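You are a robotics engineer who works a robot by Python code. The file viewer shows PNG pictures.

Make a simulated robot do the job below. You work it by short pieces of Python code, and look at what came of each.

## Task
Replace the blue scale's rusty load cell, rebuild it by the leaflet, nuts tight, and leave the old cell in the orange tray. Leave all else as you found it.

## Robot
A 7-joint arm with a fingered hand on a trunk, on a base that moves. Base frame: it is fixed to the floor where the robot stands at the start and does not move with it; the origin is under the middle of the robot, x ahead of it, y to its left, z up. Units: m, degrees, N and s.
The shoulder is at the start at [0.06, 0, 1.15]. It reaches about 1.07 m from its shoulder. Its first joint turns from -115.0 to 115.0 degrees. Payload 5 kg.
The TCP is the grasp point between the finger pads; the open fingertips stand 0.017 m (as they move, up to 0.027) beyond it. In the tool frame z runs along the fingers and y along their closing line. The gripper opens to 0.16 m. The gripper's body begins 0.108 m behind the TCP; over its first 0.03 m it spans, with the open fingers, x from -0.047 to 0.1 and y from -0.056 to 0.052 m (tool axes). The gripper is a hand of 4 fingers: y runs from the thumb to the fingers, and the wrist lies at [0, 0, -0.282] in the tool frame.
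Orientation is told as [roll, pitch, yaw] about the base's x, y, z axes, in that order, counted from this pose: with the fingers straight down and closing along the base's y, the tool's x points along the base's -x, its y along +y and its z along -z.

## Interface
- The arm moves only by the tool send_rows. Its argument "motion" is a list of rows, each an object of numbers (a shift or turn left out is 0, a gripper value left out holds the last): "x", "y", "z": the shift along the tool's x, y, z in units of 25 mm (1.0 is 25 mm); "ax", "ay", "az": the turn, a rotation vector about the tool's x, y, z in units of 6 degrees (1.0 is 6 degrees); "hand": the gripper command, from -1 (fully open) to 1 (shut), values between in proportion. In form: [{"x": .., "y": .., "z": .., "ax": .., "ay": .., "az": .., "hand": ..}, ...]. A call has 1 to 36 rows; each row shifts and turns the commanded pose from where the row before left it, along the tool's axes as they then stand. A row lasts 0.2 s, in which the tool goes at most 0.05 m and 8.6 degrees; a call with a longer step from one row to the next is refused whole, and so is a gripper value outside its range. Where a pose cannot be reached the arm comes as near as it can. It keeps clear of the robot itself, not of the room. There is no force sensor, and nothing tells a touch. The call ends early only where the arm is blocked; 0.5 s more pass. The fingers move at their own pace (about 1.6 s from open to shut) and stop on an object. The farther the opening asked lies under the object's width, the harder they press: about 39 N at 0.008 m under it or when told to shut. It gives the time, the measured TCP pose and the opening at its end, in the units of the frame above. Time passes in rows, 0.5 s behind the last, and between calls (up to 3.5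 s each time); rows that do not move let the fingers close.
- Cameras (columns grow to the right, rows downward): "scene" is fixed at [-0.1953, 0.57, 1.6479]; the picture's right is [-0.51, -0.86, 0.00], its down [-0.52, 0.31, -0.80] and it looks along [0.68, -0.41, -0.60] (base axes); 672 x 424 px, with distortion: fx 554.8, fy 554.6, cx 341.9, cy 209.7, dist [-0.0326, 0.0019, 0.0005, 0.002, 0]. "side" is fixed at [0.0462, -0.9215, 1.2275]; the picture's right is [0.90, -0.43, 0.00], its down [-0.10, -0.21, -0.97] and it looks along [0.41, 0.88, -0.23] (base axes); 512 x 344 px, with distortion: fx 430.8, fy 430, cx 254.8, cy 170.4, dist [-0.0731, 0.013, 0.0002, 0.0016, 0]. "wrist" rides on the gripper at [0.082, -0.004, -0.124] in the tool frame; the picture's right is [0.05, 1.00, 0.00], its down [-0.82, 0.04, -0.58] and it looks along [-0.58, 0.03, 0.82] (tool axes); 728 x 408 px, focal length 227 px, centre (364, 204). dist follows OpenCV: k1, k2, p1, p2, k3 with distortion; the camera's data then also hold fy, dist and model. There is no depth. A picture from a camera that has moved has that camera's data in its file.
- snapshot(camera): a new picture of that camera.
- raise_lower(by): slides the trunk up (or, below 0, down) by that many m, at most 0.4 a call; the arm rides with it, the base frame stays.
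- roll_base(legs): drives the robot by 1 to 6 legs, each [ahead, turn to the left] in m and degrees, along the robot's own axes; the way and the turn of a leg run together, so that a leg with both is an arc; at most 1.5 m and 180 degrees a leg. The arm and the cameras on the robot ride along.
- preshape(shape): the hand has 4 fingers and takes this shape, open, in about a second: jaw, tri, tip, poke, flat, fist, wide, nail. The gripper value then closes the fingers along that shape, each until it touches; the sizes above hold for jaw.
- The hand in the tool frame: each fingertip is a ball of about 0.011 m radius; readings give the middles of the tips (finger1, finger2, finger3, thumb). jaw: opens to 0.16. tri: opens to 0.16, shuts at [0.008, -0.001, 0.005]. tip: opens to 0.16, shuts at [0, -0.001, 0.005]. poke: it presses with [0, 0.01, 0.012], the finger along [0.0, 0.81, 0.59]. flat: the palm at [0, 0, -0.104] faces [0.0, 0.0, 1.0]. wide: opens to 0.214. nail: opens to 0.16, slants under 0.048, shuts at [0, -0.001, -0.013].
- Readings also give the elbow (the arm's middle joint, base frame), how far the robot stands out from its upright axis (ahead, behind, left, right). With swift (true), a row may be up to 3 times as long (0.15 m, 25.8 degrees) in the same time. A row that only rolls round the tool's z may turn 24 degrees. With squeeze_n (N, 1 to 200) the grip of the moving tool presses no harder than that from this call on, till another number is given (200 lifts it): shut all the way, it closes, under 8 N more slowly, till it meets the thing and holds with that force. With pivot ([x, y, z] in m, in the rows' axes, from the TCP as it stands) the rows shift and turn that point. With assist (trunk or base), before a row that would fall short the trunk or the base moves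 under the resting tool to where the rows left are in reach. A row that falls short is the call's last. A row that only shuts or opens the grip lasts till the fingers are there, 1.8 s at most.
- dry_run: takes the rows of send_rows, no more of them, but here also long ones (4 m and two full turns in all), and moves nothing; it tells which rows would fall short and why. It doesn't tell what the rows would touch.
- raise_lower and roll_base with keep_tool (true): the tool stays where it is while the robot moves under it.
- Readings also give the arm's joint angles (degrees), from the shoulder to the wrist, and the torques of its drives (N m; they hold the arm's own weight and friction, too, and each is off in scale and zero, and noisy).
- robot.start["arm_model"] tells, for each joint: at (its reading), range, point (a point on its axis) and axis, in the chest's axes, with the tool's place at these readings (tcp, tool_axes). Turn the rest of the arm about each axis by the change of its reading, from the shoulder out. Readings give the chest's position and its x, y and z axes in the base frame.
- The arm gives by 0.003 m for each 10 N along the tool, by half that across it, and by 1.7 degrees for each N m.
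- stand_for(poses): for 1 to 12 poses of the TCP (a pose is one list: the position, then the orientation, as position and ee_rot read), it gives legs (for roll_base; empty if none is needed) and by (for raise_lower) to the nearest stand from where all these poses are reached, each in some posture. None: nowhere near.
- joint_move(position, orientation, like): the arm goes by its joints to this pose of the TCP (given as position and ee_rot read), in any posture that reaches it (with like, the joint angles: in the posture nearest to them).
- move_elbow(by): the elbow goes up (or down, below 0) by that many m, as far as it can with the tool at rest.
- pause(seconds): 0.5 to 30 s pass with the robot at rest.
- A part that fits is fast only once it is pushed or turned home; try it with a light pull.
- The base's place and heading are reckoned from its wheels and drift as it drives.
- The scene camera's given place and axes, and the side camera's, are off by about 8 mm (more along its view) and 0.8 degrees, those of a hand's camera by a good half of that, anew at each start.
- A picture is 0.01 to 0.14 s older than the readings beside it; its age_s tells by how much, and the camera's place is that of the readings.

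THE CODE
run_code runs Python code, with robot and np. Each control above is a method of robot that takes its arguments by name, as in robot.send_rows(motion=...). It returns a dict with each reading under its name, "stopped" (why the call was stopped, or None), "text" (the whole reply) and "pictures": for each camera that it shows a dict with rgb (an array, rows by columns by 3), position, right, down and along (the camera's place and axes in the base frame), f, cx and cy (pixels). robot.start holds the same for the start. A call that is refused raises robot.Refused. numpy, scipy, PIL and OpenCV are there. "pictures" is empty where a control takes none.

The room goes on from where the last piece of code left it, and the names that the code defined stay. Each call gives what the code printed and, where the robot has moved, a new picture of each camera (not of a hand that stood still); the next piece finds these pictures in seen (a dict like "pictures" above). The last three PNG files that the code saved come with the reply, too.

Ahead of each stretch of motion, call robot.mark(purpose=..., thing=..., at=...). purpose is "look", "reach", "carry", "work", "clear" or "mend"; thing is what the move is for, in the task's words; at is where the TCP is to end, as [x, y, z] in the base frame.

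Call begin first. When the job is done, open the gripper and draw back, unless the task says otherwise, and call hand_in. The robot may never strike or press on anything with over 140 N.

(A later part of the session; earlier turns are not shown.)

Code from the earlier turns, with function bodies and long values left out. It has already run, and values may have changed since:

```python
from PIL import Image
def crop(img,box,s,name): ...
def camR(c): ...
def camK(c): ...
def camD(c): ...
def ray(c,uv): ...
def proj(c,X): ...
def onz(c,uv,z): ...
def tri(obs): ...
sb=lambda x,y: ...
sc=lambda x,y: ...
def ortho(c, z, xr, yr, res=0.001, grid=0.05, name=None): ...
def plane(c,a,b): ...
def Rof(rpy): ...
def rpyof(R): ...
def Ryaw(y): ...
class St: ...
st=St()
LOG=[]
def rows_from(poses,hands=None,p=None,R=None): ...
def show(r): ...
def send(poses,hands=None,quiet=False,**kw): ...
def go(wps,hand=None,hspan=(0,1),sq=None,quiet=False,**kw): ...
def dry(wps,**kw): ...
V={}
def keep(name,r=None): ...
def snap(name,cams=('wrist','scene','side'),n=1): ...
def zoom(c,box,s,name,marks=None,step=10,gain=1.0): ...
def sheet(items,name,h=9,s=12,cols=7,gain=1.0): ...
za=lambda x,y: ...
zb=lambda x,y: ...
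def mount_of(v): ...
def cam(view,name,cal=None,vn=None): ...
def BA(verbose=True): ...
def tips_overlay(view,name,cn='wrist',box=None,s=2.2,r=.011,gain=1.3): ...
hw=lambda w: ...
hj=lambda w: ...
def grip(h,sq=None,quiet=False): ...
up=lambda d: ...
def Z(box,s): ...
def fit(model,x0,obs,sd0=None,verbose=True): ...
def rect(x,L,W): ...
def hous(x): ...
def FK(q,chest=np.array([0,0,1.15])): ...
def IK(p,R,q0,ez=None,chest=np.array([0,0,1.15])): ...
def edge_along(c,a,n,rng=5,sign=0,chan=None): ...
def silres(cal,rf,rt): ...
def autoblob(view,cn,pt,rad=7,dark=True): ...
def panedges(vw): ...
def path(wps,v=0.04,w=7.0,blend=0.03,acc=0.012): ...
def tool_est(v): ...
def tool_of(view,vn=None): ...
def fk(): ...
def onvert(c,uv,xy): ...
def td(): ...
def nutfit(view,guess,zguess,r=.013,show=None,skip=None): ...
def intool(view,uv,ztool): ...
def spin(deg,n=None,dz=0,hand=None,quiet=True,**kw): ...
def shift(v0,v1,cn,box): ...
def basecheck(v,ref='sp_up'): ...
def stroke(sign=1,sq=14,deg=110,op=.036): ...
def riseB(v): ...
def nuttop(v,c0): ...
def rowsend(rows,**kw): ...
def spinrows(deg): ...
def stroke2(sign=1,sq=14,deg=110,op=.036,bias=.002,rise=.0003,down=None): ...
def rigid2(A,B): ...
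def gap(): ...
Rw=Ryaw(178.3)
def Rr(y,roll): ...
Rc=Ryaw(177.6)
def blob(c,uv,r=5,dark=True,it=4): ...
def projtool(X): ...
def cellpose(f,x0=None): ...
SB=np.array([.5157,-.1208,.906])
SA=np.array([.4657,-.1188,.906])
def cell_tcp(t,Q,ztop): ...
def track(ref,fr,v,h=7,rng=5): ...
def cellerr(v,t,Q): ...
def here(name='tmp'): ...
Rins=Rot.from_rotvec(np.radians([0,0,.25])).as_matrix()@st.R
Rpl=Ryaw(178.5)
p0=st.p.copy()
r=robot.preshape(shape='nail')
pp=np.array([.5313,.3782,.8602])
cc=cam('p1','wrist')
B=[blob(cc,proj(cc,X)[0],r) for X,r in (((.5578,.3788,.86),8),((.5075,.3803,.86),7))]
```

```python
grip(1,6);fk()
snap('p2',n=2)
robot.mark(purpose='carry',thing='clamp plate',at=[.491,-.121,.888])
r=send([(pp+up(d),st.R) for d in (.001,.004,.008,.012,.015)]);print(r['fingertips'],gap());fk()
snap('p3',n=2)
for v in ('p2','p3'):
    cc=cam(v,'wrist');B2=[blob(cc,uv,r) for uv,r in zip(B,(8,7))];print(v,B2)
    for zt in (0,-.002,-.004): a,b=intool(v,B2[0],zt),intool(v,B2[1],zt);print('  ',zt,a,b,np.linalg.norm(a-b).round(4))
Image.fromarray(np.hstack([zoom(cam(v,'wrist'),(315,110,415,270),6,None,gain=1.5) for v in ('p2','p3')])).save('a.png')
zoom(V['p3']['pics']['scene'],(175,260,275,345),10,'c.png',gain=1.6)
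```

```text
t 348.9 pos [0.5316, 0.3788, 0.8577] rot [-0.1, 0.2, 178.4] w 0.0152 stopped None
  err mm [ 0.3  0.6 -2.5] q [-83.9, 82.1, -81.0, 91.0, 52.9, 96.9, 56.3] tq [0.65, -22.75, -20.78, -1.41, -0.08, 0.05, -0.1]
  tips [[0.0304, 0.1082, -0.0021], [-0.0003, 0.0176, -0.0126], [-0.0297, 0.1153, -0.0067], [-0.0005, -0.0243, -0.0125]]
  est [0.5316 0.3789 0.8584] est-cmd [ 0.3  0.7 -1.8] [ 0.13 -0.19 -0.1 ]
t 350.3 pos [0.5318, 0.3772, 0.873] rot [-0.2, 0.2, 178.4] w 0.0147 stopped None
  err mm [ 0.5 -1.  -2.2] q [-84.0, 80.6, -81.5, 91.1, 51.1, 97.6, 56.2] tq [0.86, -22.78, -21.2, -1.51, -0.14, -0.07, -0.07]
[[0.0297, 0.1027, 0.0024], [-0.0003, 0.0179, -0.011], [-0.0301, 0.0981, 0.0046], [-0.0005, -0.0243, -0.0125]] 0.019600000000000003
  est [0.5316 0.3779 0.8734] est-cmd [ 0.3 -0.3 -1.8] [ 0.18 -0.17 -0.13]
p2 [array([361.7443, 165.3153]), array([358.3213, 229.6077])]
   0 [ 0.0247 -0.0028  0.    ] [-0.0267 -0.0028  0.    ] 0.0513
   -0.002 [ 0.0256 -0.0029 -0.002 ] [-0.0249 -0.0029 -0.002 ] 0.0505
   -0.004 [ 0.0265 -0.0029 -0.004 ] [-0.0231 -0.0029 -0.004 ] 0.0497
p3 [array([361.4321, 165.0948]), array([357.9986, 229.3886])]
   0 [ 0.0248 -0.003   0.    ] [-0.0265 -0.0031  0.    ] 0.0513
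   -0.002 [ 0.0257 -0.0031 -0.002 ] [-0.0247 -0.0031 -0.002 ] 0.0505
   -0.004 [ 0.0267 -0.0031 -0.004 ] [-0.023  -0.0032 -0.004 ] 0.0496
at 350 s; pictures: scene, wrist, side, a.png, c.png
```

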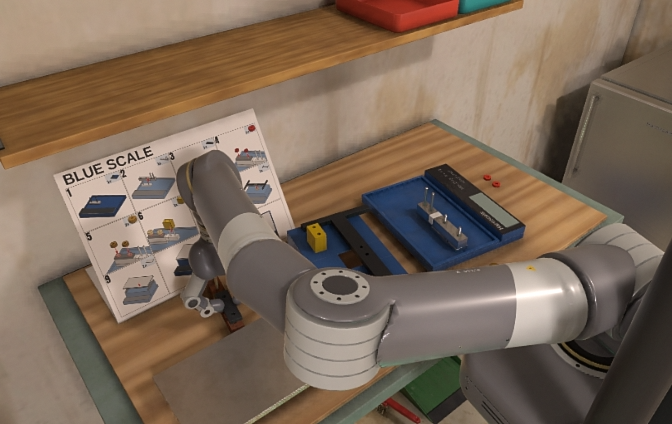

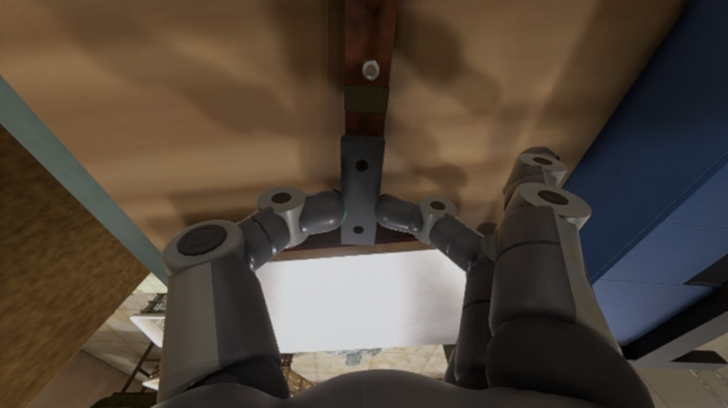

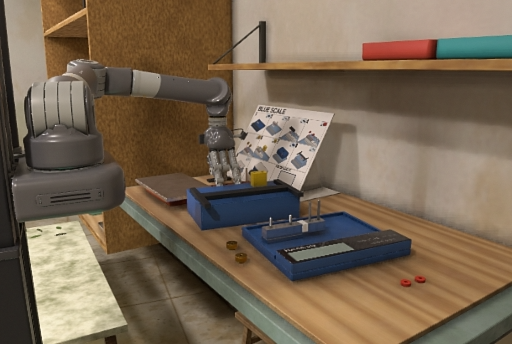

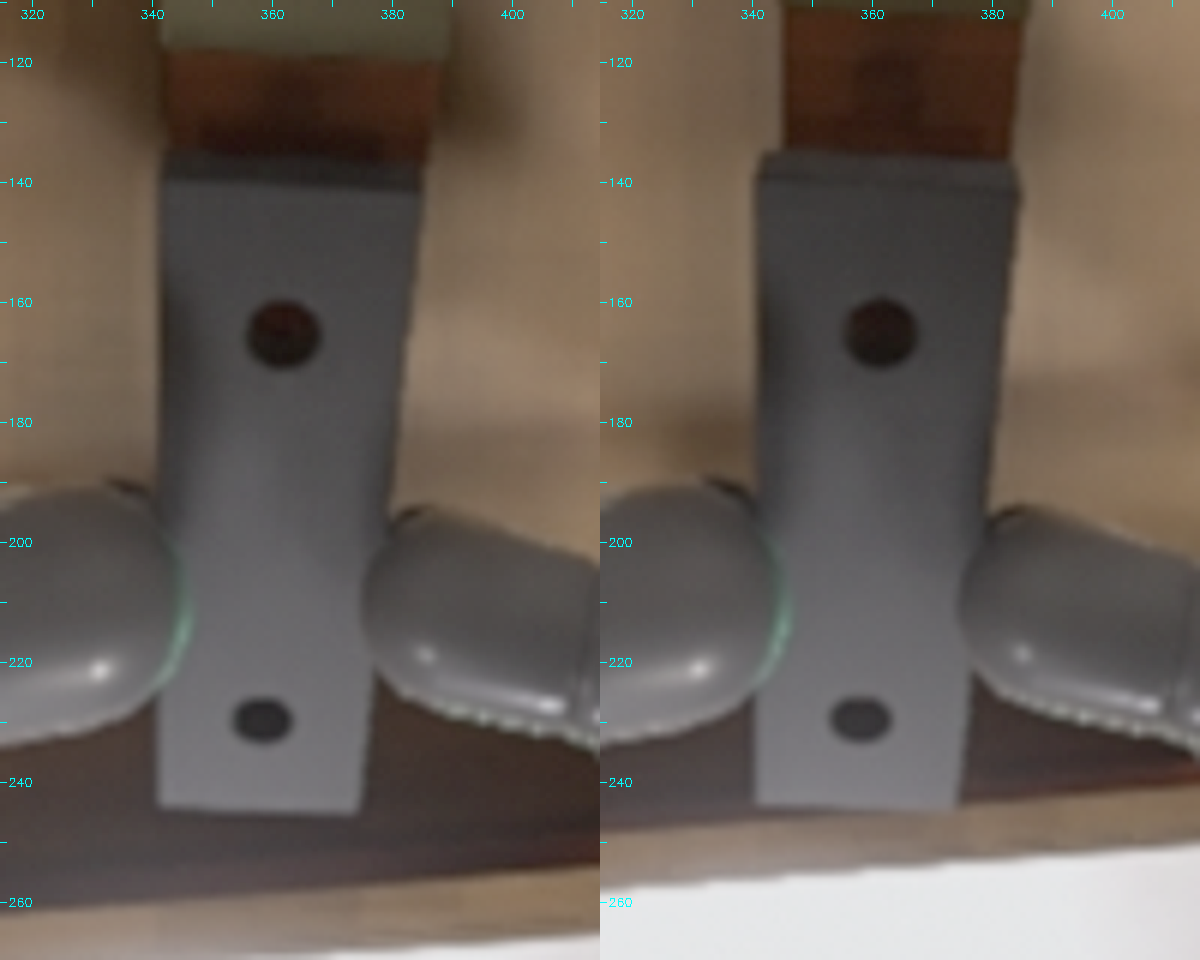

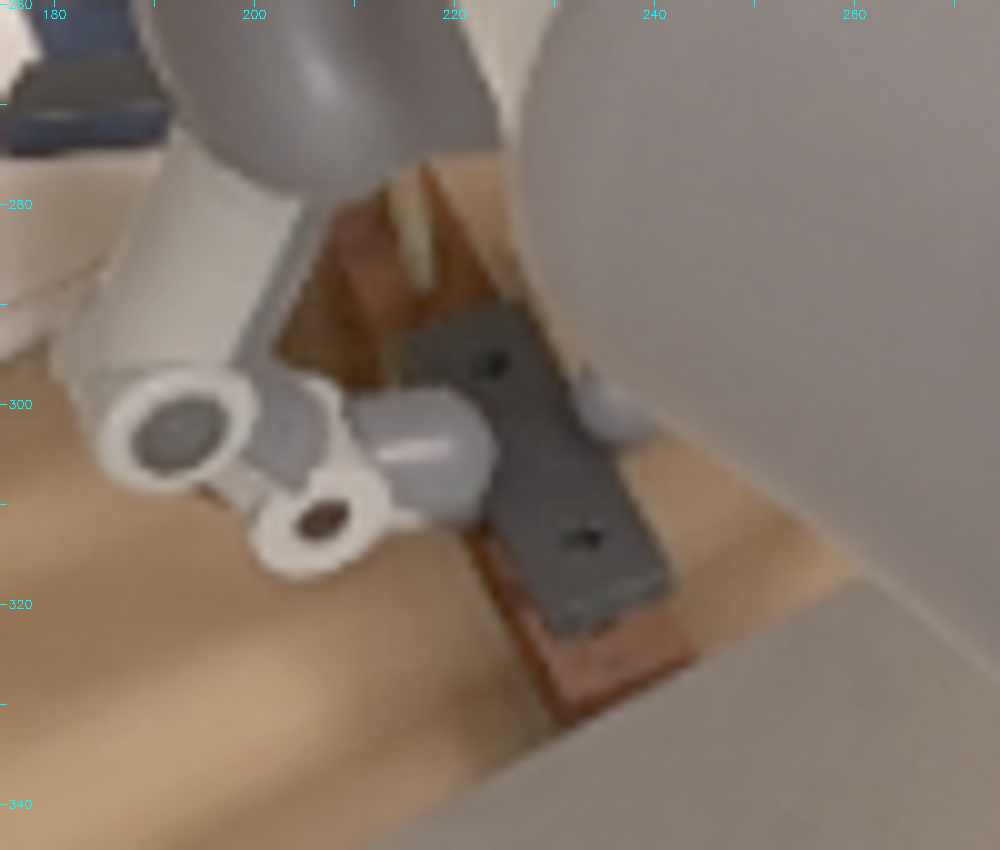

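```python
Rq=Ryaw(177.9);pq=np.array([.4908,-.1219,.918])
go([(pp+up(.06),Rpl,.02),((.505,.33,.98),Rpl),((.492,-.07,.975),Rq),(pq+up(.025),Rq,.02),(pq,Rq,.007)],v=.042);fk();print(st.last['fingertips'])
snap('p4',n=2)
cc=cam('p4','wrist');B4=[blob(cc,uv,r) for uv,r in zip(B2,(8,7))];print(B4)
def plateerr(v,Bs,zt=-.002):
    p,R=tool_of(v)
    for uv,S in zip(Bs,(SB,SA)): X=p+R@(intool(v,uv,zt)+[0,0,.007]);print('   hole bottom - stud top mm',((X-S)*1000).round(1))
plateerr('p4',B4)
zoom(cc,(315,110,415,270),6,'a.png',gain=1.5,marks=proj(cc,[SB,SA]))
zoom(V['p4']['pics']['side'],(240,180,340,260),11,'b.png',gain=1.4)
zoom(V['p4']['pics']['scene'],(410,180,490,265),11,'c.png',gain=1.4)
```

```text
t 355.2 pos [0.4898, -0.1227, 0.9155] rot [-0.1, -0.1, 178.1] w 0.0146 stopped None
  err mm [-1.  -0.8 -2.5] q [-44.1, 58.4, -79.0, 121.6, 44.7, 77.5, 0.9] tq [0.49, -15.7, -17.23, -3.1, 0.07, -0.37, -0.1]
  est [ 0.4896 -0.1228  0.916 ] est-cmd [-1.2 -0.9 -2. ] [0.05 0.08 0.15]
[[0.0303, 0.1021, 0.0023], [-0.0003, 0.0179, -0.011], [-0.0308, 0.0974, 0.0038], [-0.0005, -0.0243, -0.0125]]
[array([362.4209, 169.3192]), array([357.8304, 229.7856])]
   hole bottom - stud top mm [-3.  -0.4  5.2]
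   hole bottom - stud top mm [-1.   0.1  5.4]
at 355 s; pictures: scene, wrist, side, a.png, b.png, c.png
```

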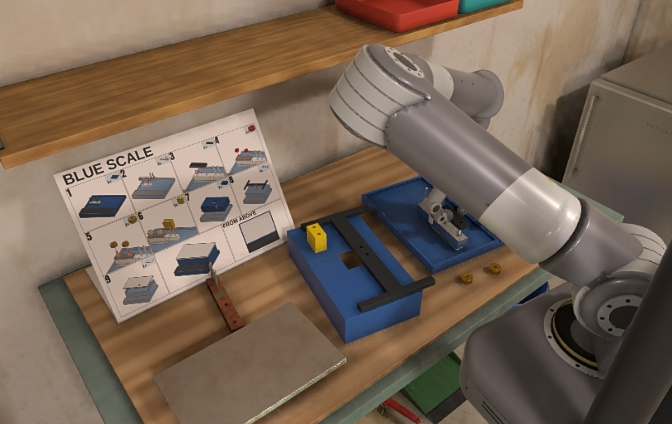

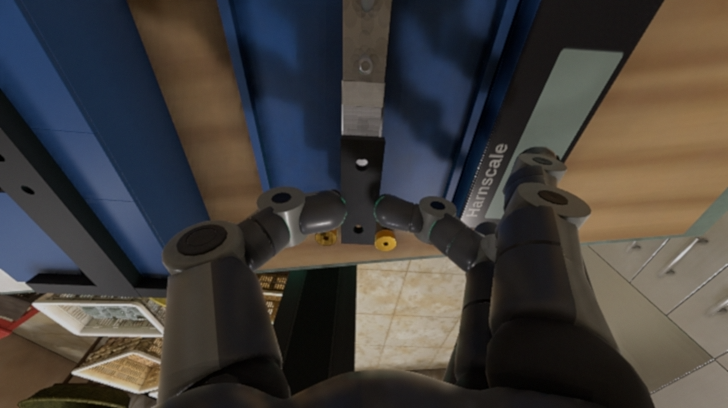

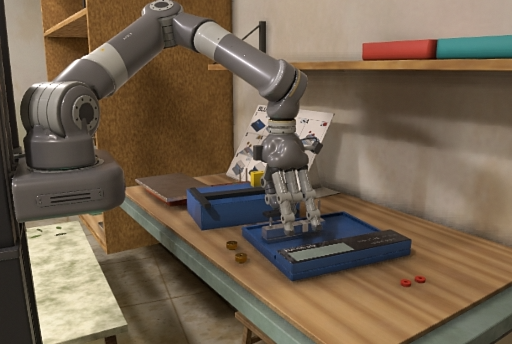

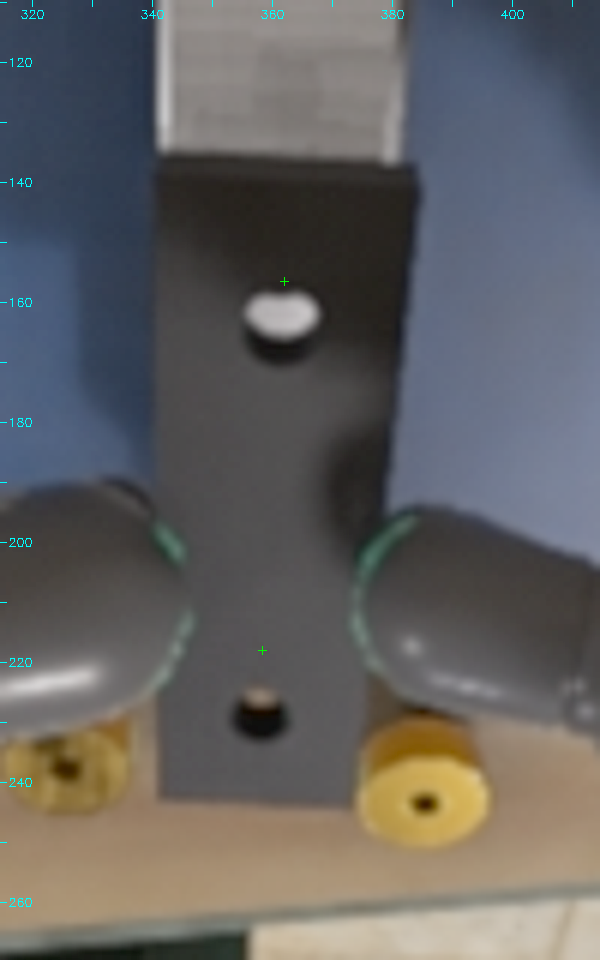

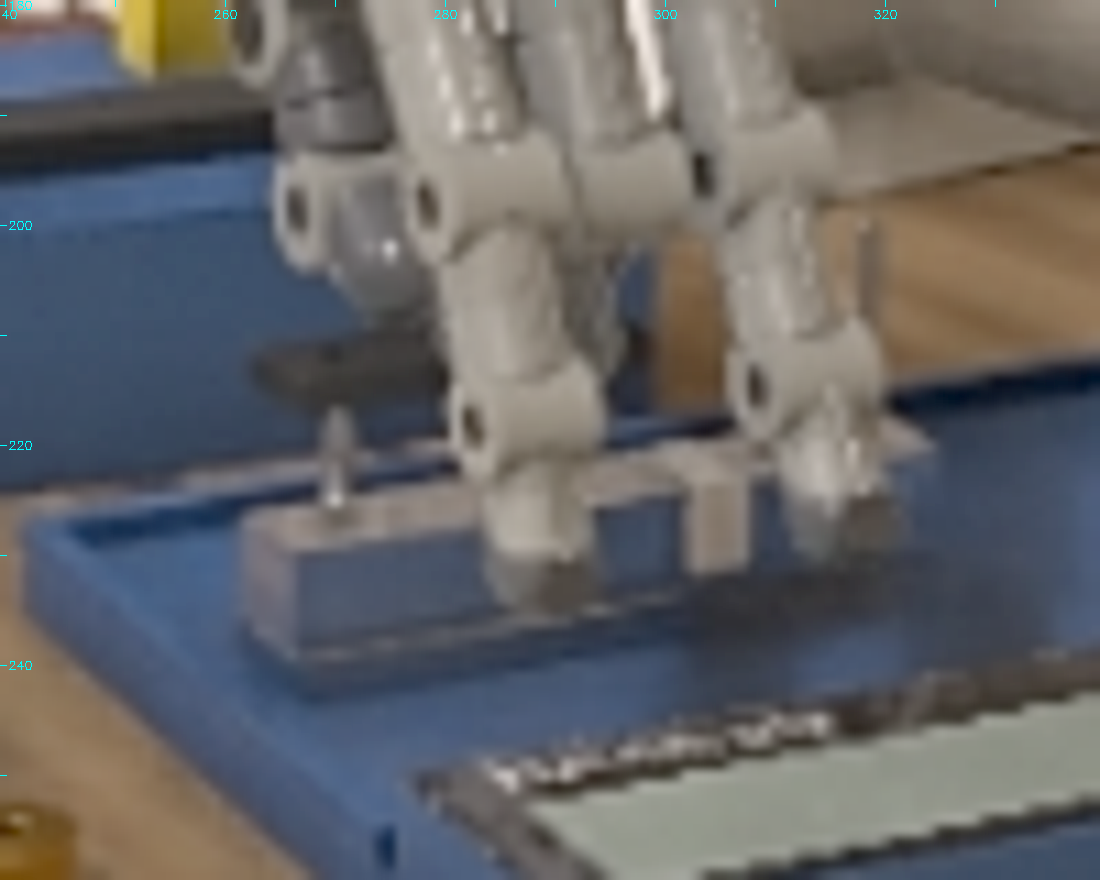

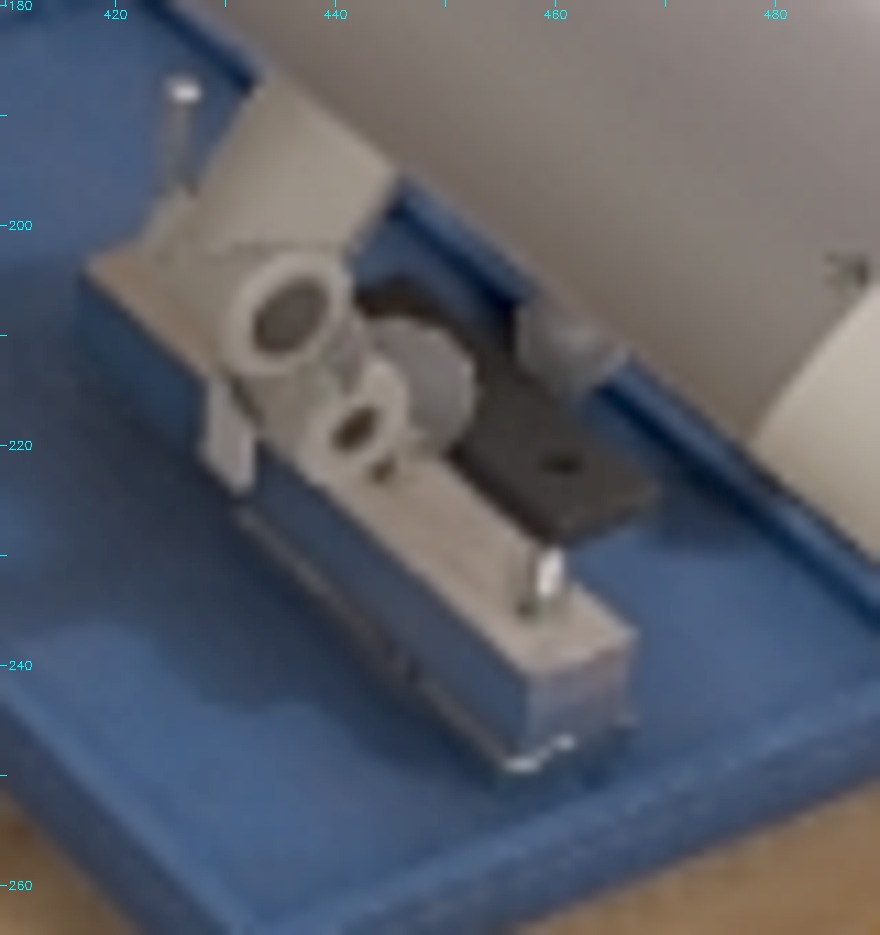

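```python
B4=[(361.5,164.25),(358.0,228.6)]
plateerr('p4',B4,-.001);plateerr('p4',B4,-.002)
p,R=tool_of('p4');X=p+R@intool('p4',B4[1],-.001);print(proj(cam('p4','scene'),X),Z((410,180),11)(561,463))
Rq2=Ryaw(177.7)
p0=st.p+[.0002,.0002,0]
r=send([(p0+up(-d),Rq2) for d in (.001,.0028,.0046,.0064,.008)]);fk();print(r['fingertips'])
snap('p5',n=2);plateerr('p5',B4,-.001)
Image.fromarray(np.hstack([zoom(cam(v,'wrist'),(315,110,415,270),6,None,gain=1.6,marks=B4) for v in ('p4','p5')])).save('a.png')
zoom(V['p5']['pics']['side'],(240,180,340,260),11,'b.png',gain=1.4)
```

```text
hole bottom - stud top mm [-0.1  0.2  4.2]
   hole bottom - stud top mm [-0.8  0.   4.4]
   hole bottom - stud top mm [0.3 0.2 5.2]
   hole bottom - stud top mm [0.1 0.  5.4]
[[460.3997 222.6917]] (460.54545454545456, 221.63636363636363)
t 356.5 pos [0.4903, -0.1228, 0.9076] rot [0.0, -0.1, 177.5] w 0.0146 stopped None
  err mm [-0.7 -1.1 -2.4] q [-43.8, 59.2, -78.1, 121.7, 46.0, 77.0, 1.2] tq [0.99, -15.63, -16.12, -2.93, 0.06, -0.37, -0.14]
  est [ 0.49   -0.1223  0.9078] est-cmd [-1.  -0.6 -2.2] [ 0.01  0.11 -0.2 ]
[[0.0303, 0.1021, 0.0023], [-0.0003, 0.0179, -0.011], [-0.0308, 0.0974, 0.0038], [-0.0005, -0.0243, -0.0125]]
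   hole bottom - stud top mm [ 0.2  0.3 -4.2]
   hole bottom - stud top mm [-0.4  0.6 -4.1]
at 357 s; pictures: scene, wrist, side, a.png, b.png
```

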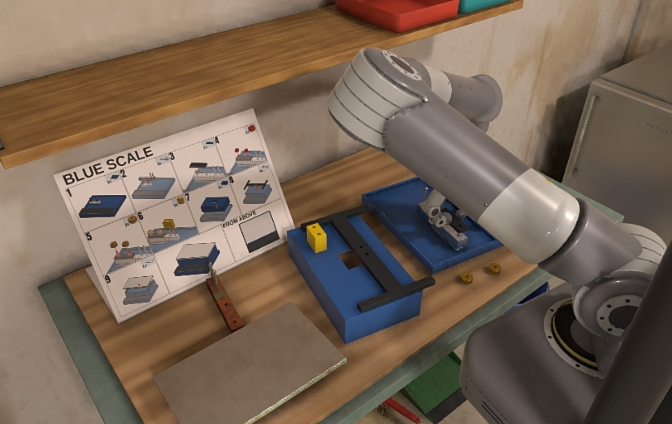

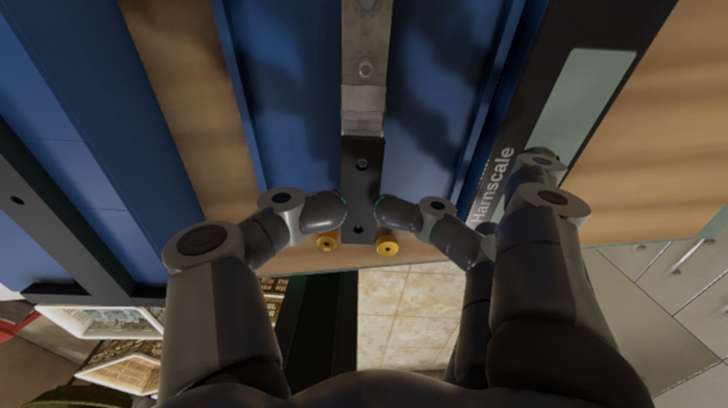

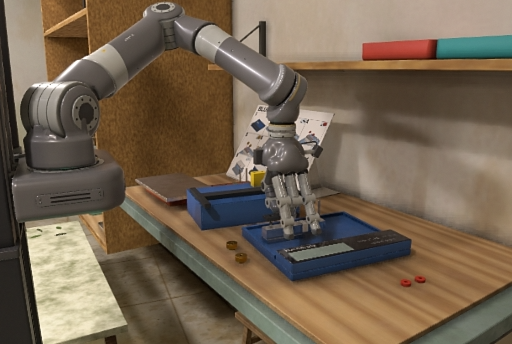

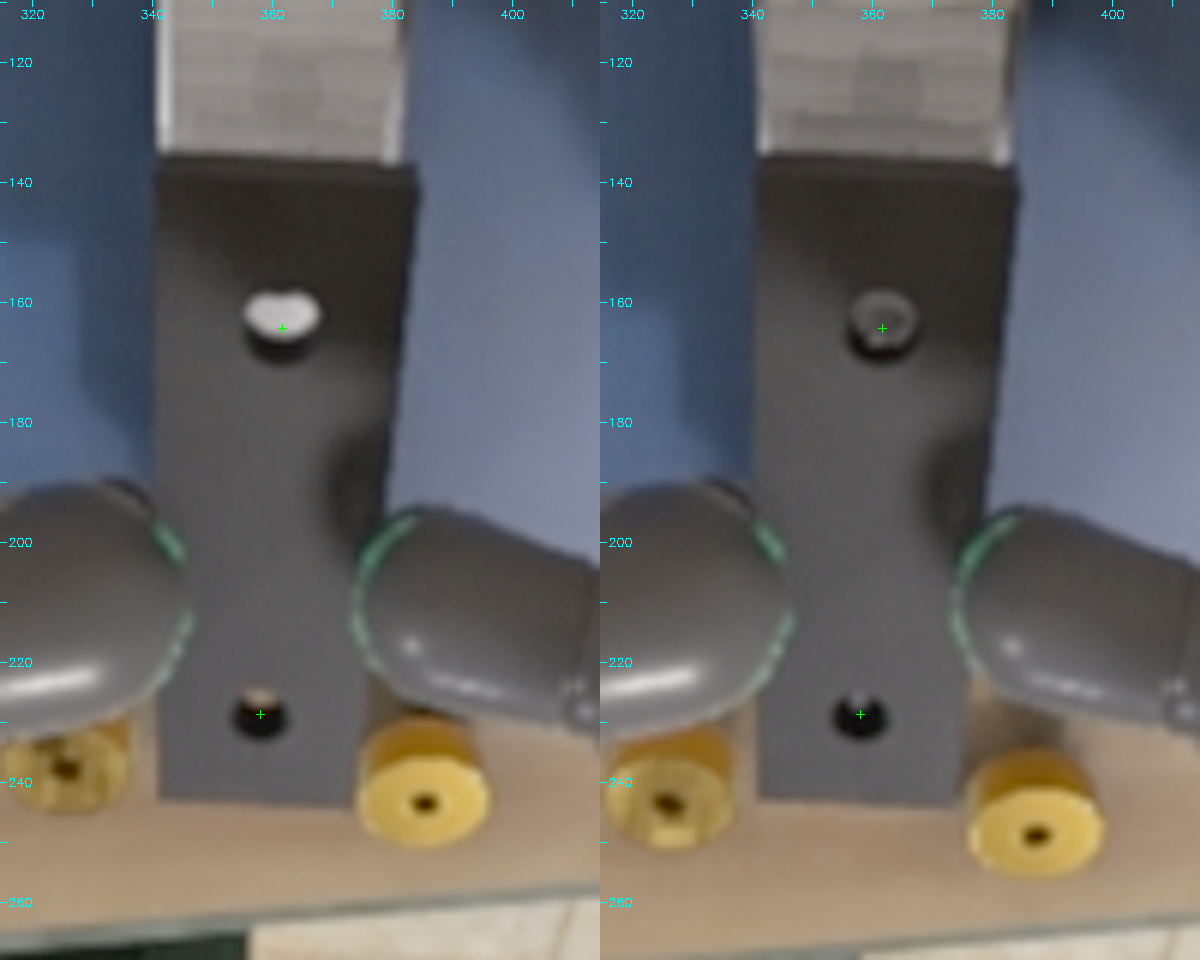

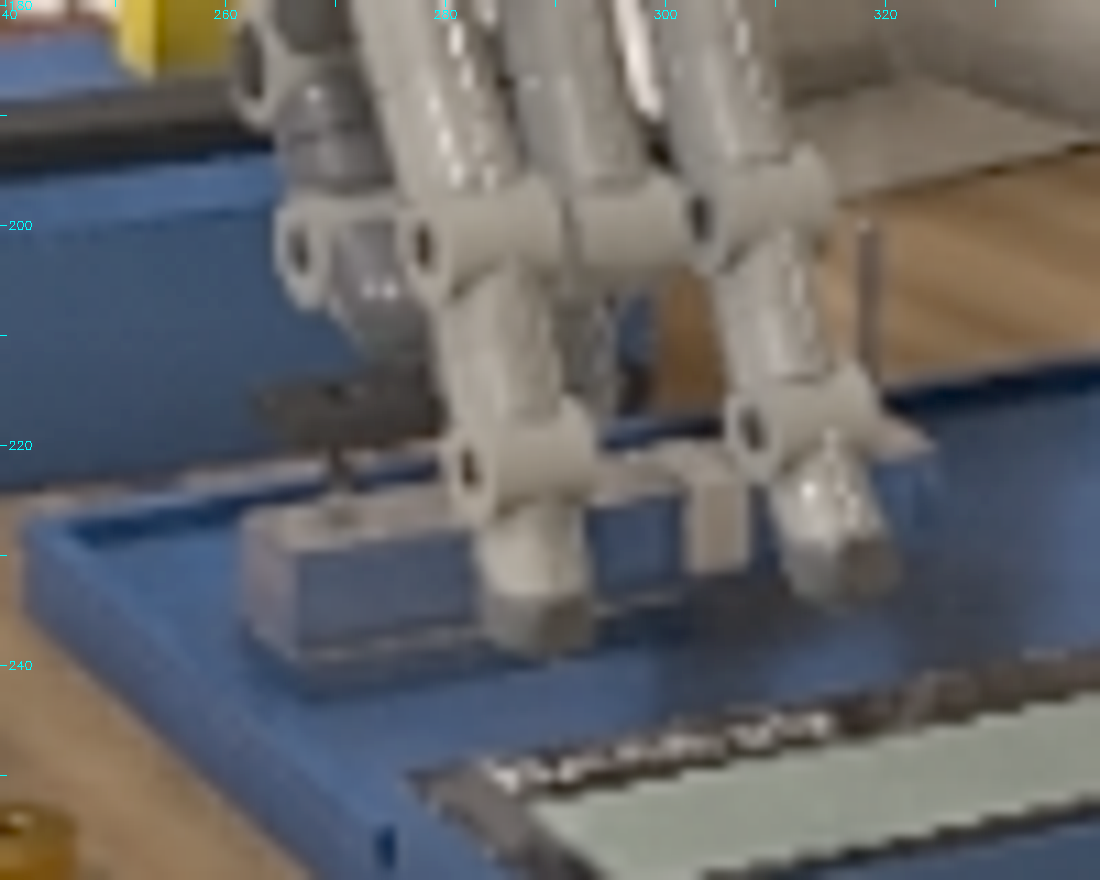

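```python
go([(st.p+[.0001,-.0003,-.0188],Rq2,.005)]);fk()
grip(hj(.032),quiet=True)
snap('p6',n=2)
WP=[]
for X in ((.617,-.3824,.841),(.654,-.384,.841)):
    ob=[]
    for v,cn,r in (('n0','wrist',4),('n1','wrist',5),('n2','wrist',4),('p4','side',2),('p0','scene',2)):
        cc=cam(v,cn);cc=dict(cc,rgb=np.repeat(cc['rgb'][...,:1],3,2));ob.append((cc,blob(cc,proj(cc,X)[0],r)))
    Xw,e=tri(ob);WP.append(Xw);print(Xw,e,[onz(cc,uv,.841)[:2] for cc,uv in ob])
pw=np.array([.617,-.3835,.8402])
robot.mark(purpose='reach',thing='first red washer',at=pw.tolist())
p0=st.p.copy()
go([(p0+up(.035),Rq2,.02),((.505,-.19,.93),Rw),((.605,-.365,.905),Rw),(pw+up(.022),Rw,.02)],v=.04,hand=hj(.031));fk()
snap('q0',n=2);cc=cam('q0','wrist')
zoom(cc,(290,110,440,230),7,'a.png',gain=1.4,marks=proj(cc,WP))
zoom(V['q0']['pics']['side'],(240,180,340,260),11,'b.png',gain=1.4)
```

```text
t 357.6 pos [0.4899, -0.123, 0.8936] rot [0.0, 0.1, 177.4] w 0.0155 stopped None
  err mm [-1.2 -1.   2.4] q [-42.9, 60.3, -76.4, 121.8, 48.5, 75.8, 0.7] tq [1.3, -14.42, -12.79, -1.93, -0.06, -0.4, -0.06]
  est [ 0.4906 -0.1226  0.8933] est-cmd [-0.5 -0.6  2.1] [ 0.03 -0.11 -0.3 ]
[ 0.6175 -0.3825  0.8377] [0.0007, 0.0009, 0.0009, 0.0007, 0.0008] [array([ 0.6143, -0.3827]), array([ 0.6145, -0.3835]), array([ 0.6148, -0.3839]), array([ 0.6114, -0.3882]), array([ 0.613, -0.378])]
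[ 0.6527 -0.385   0.838 ] [0.0007, 0.0008, 0.0003, 0.0008, 0.0011] [array([ 0.6501, -0.3852]), array([ 0.6487, -0.3854]), array([ 0.6491, -0.386 ]), array([ 0.6474, -0.3906]), array([ 0.6481, -0.3811])]
t 362.2 pos [0.6166, -0.3853, 0.8581] rot [-0.1, 0.0, 178.1] w 0.0314 stopped None
  err mm [-0.4 -1.8 -4.1] q [2.0, 74.3, -66.0, 72.1, 41.3, 87.1, -0.8] tq [0.66, -26.15, -18.14, -3.32, 0.12, -0.41, -0.09]
  est [ 0.6169 -0.3853  0.8587] est-cmd [-0.1 -1.8 -3.5] [ 0.08  0.02 -0.18]
at 362 s; pictures: scene, wrist, side, a.png, b.png
```

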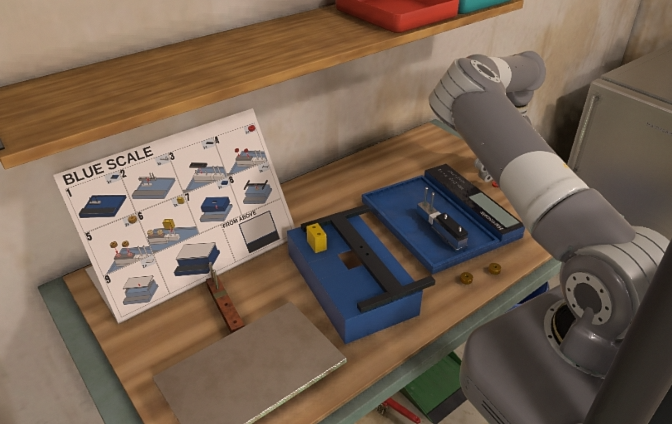

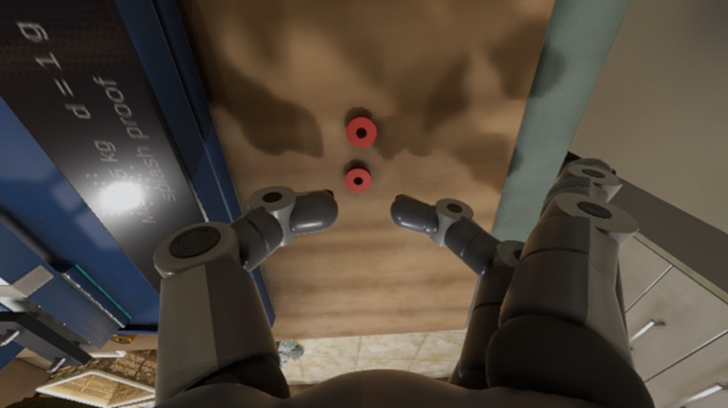

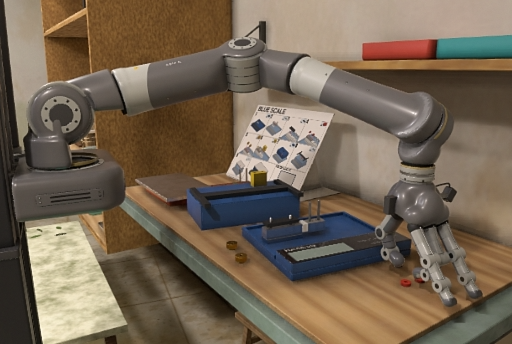

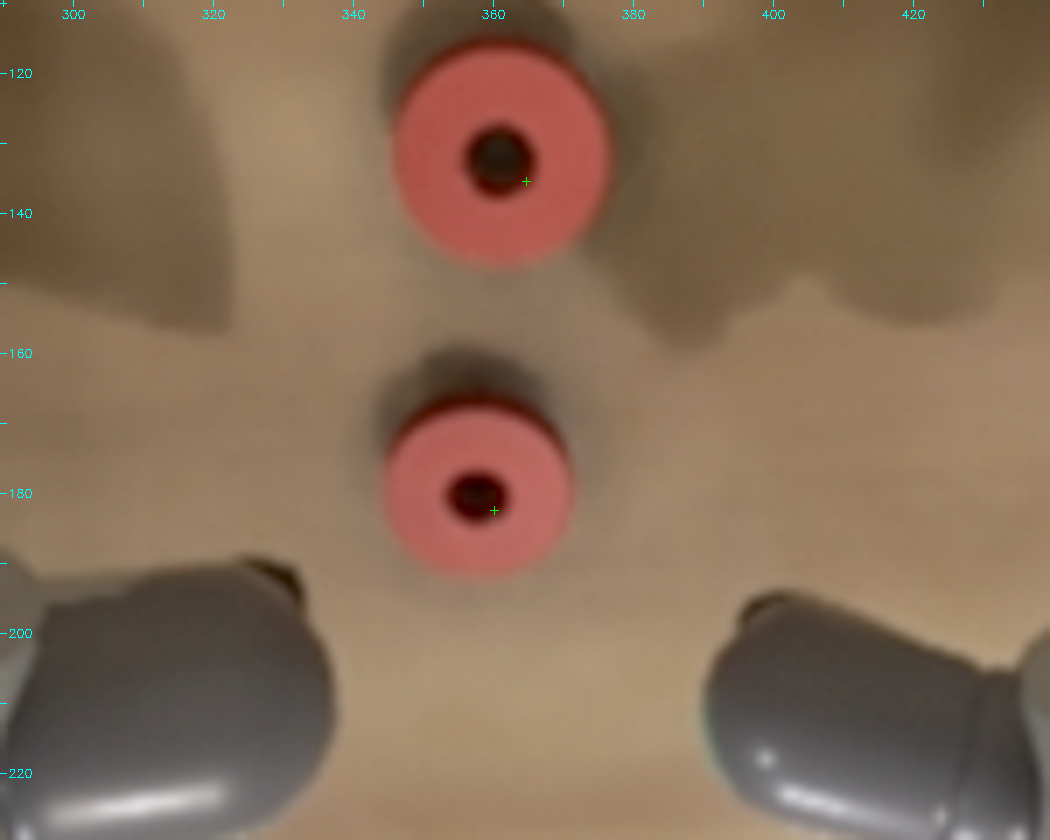

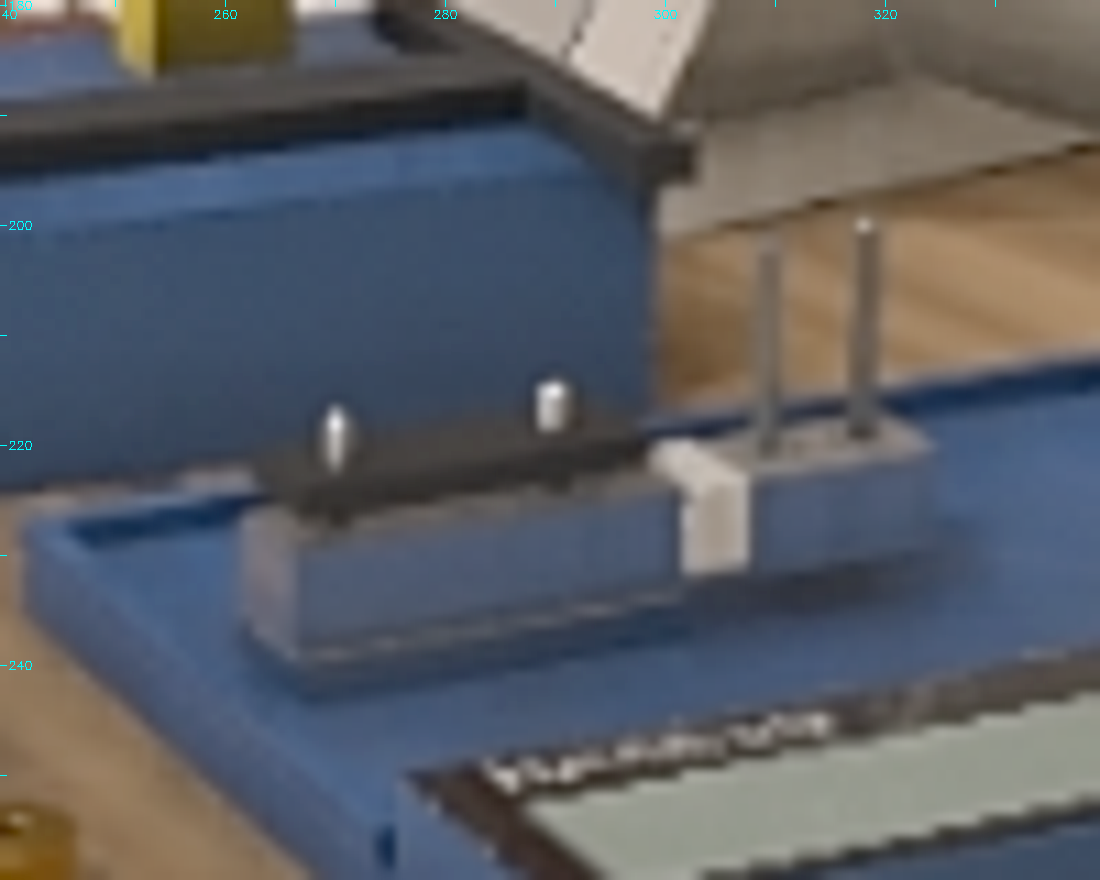

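```python
snap('q0b',cams=('side','scene'),n=6)
Image.fromarray(np.vstack([zoom(V[v]['pics']['side'],(255,208,310,245),20,None,gain=1.7) for v in ('w7','q0b')])).save('a.png')
Image.fromarray(np.hstack([zoom(V[v]['pics']['scene'],(425,203,475,255),15,None,gain=1.7) for v in ('w2','q0b')])).save('b.png')
Image.fromarray(np.hstack([zoom(cam(v,'wrist'),(315,110,415,270),6,None,gain=1.6,marks=B4) for v in ('p5','p6')])).save('c.png')
print(tool_of('p6')[0],V['p6']['pc'],V['p6']['r']['joint torques'])
```

```text
[ 0.4905 -0.1223  0.8906] [ 0.4911 -0.122   0.8912] [0.95, -15.99, -16.72, -3.23, 0.03, -0.32, -0.1]
at 362 s; pictures: a.png, b.png, c.png
```

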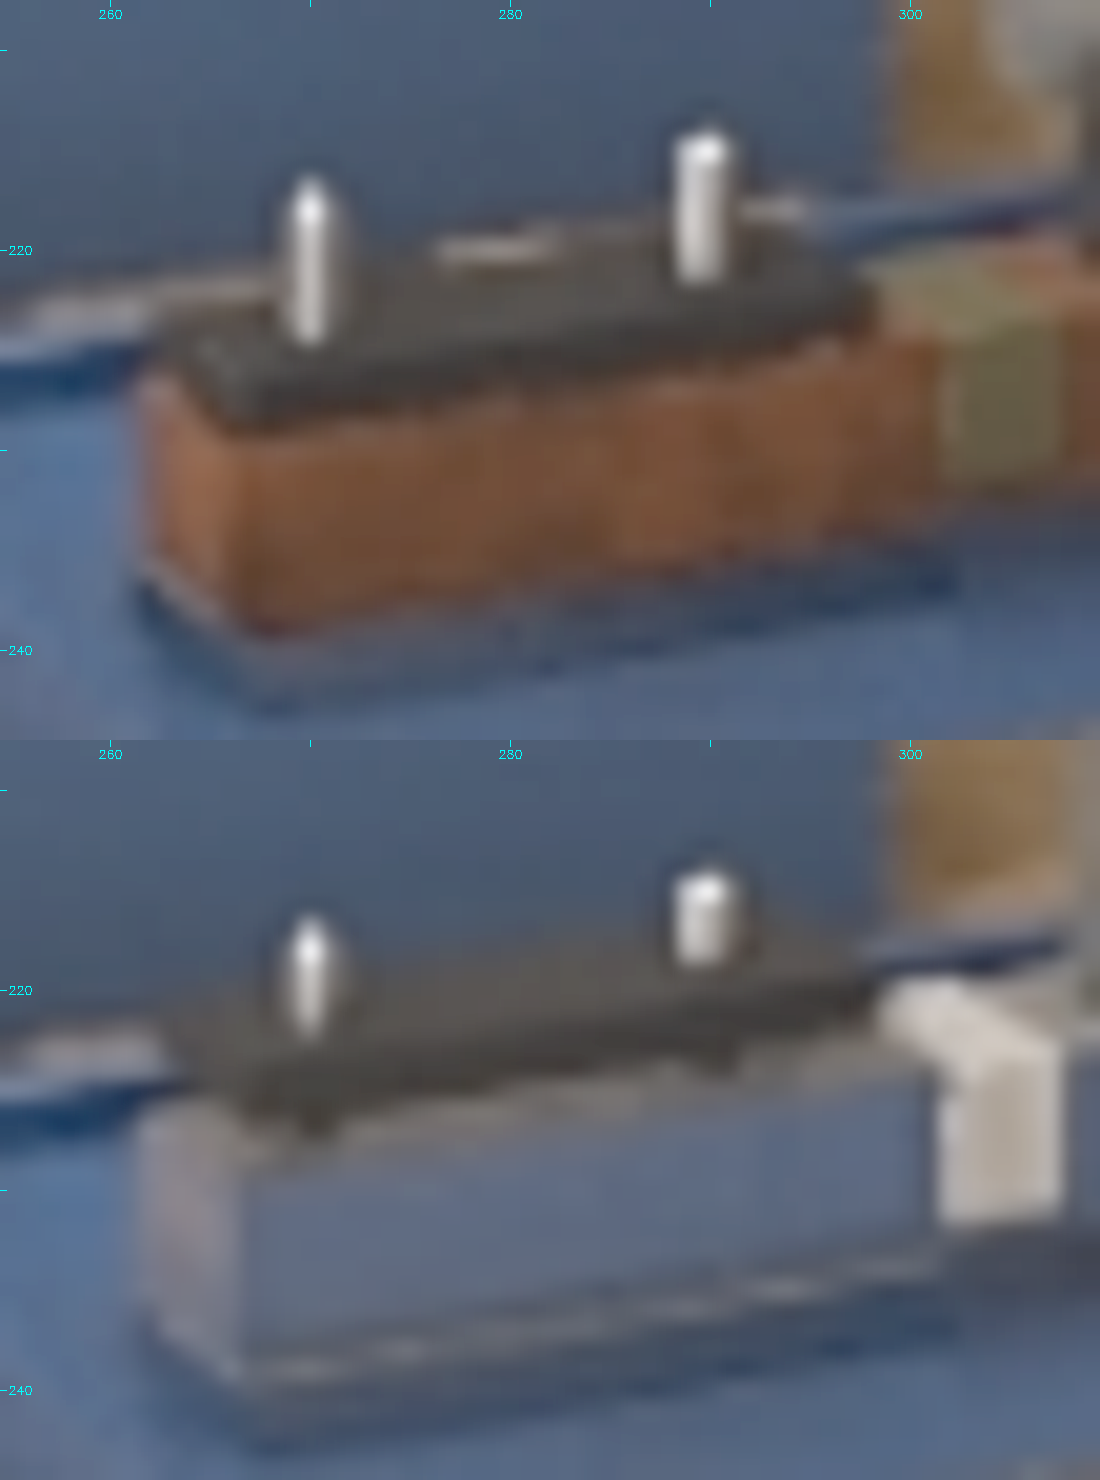

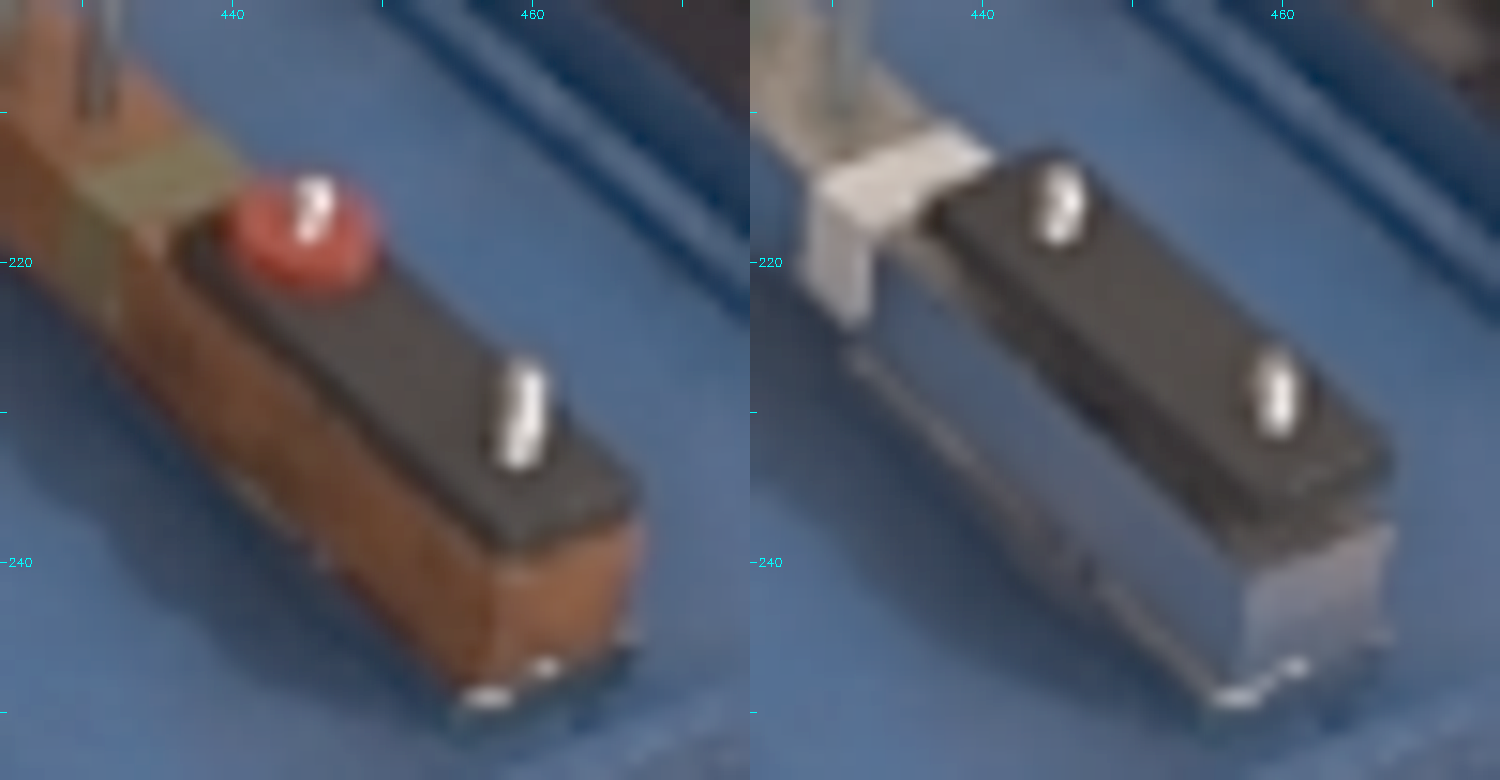

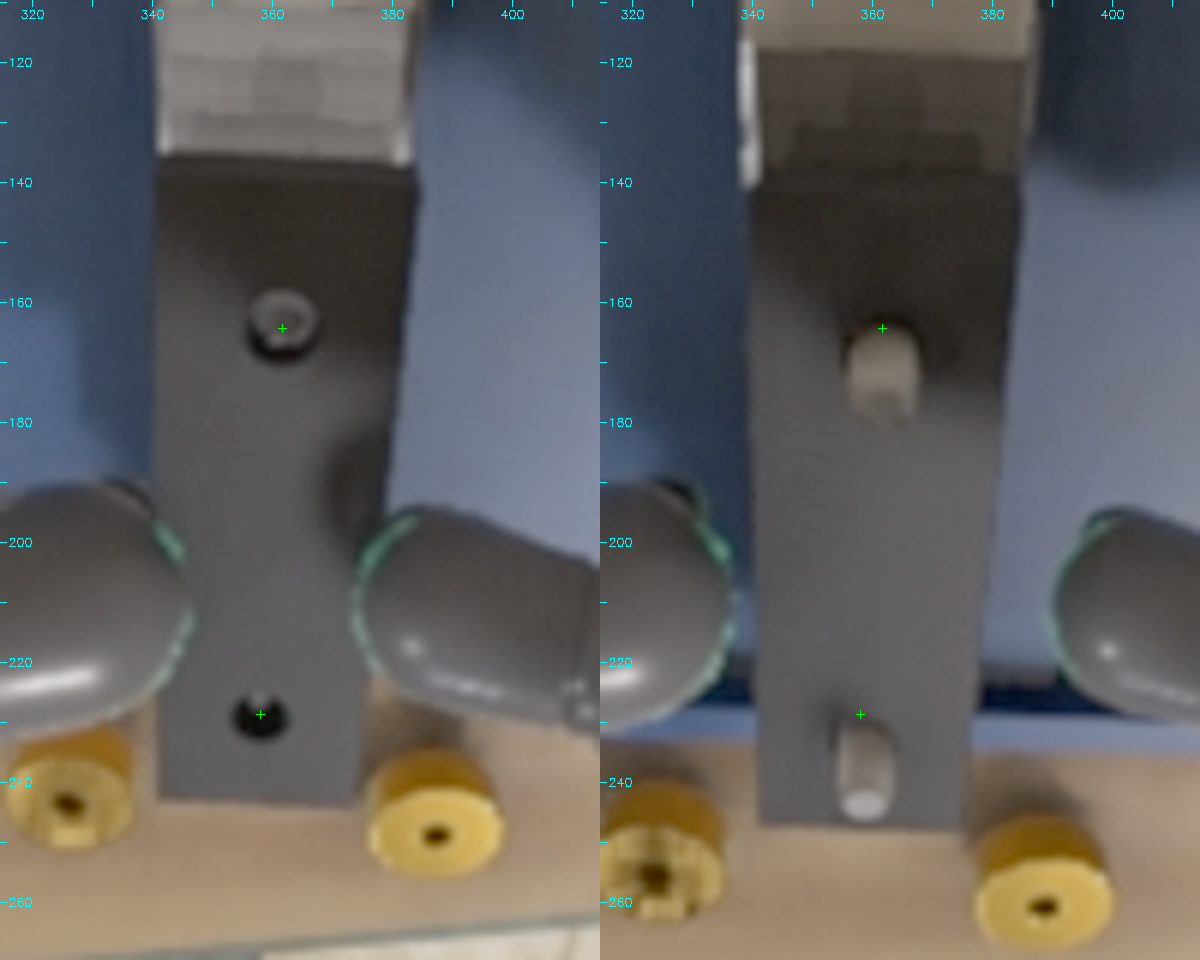

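```python
Image.fromarray(np.hstack([zoom(V[v]['pics']['side'],(296,194,330,236),20,None,gain=1.3) for v in ('w2','q0b')])).save('a.png')
Image.fromarray(np.hstack([zoom(V[v]['pics']['scene'],(412,180,447,225),19,None,gain=1.5) for v in ('w2','q0b')])).save('b.png')
for v in ('w2','w3','p0','p1','q0b'):
    im=V[v]['pics']['side']['rgb'].astype('f').mean(2)
    print(v,im[196:204,317:320].mean(1).round(0),im[196:204,308:311].mean(1).round(0))
```

```text
w2 [92. 64. 54. 66. 70. 80. 71. 70.] [95. 96. 99. 62. 44. 77. 83. 65.]
w3 [92. 64. 54. 67. 69. 79. 70. 68.] [95. 96. 99. 61. 43. 77. 83. 63.]
p0 [140. 101.  86.  99. 110.  75.  73.  70.] [117. 127. 137. 100.  68.  84.  91.  81.]
p1 [139. 101.  86.  99. 110.  75.  72.  71.] [117. 127. 137. 101.  69.  84.  91.  82.]
q0b [ 93.  63.  56.  73. 106.  70.  69.  68.] [ 96.  98. 102.  73.  52.  79.  90.  79.]
at 362 s; pictures: a.png, b.png
```

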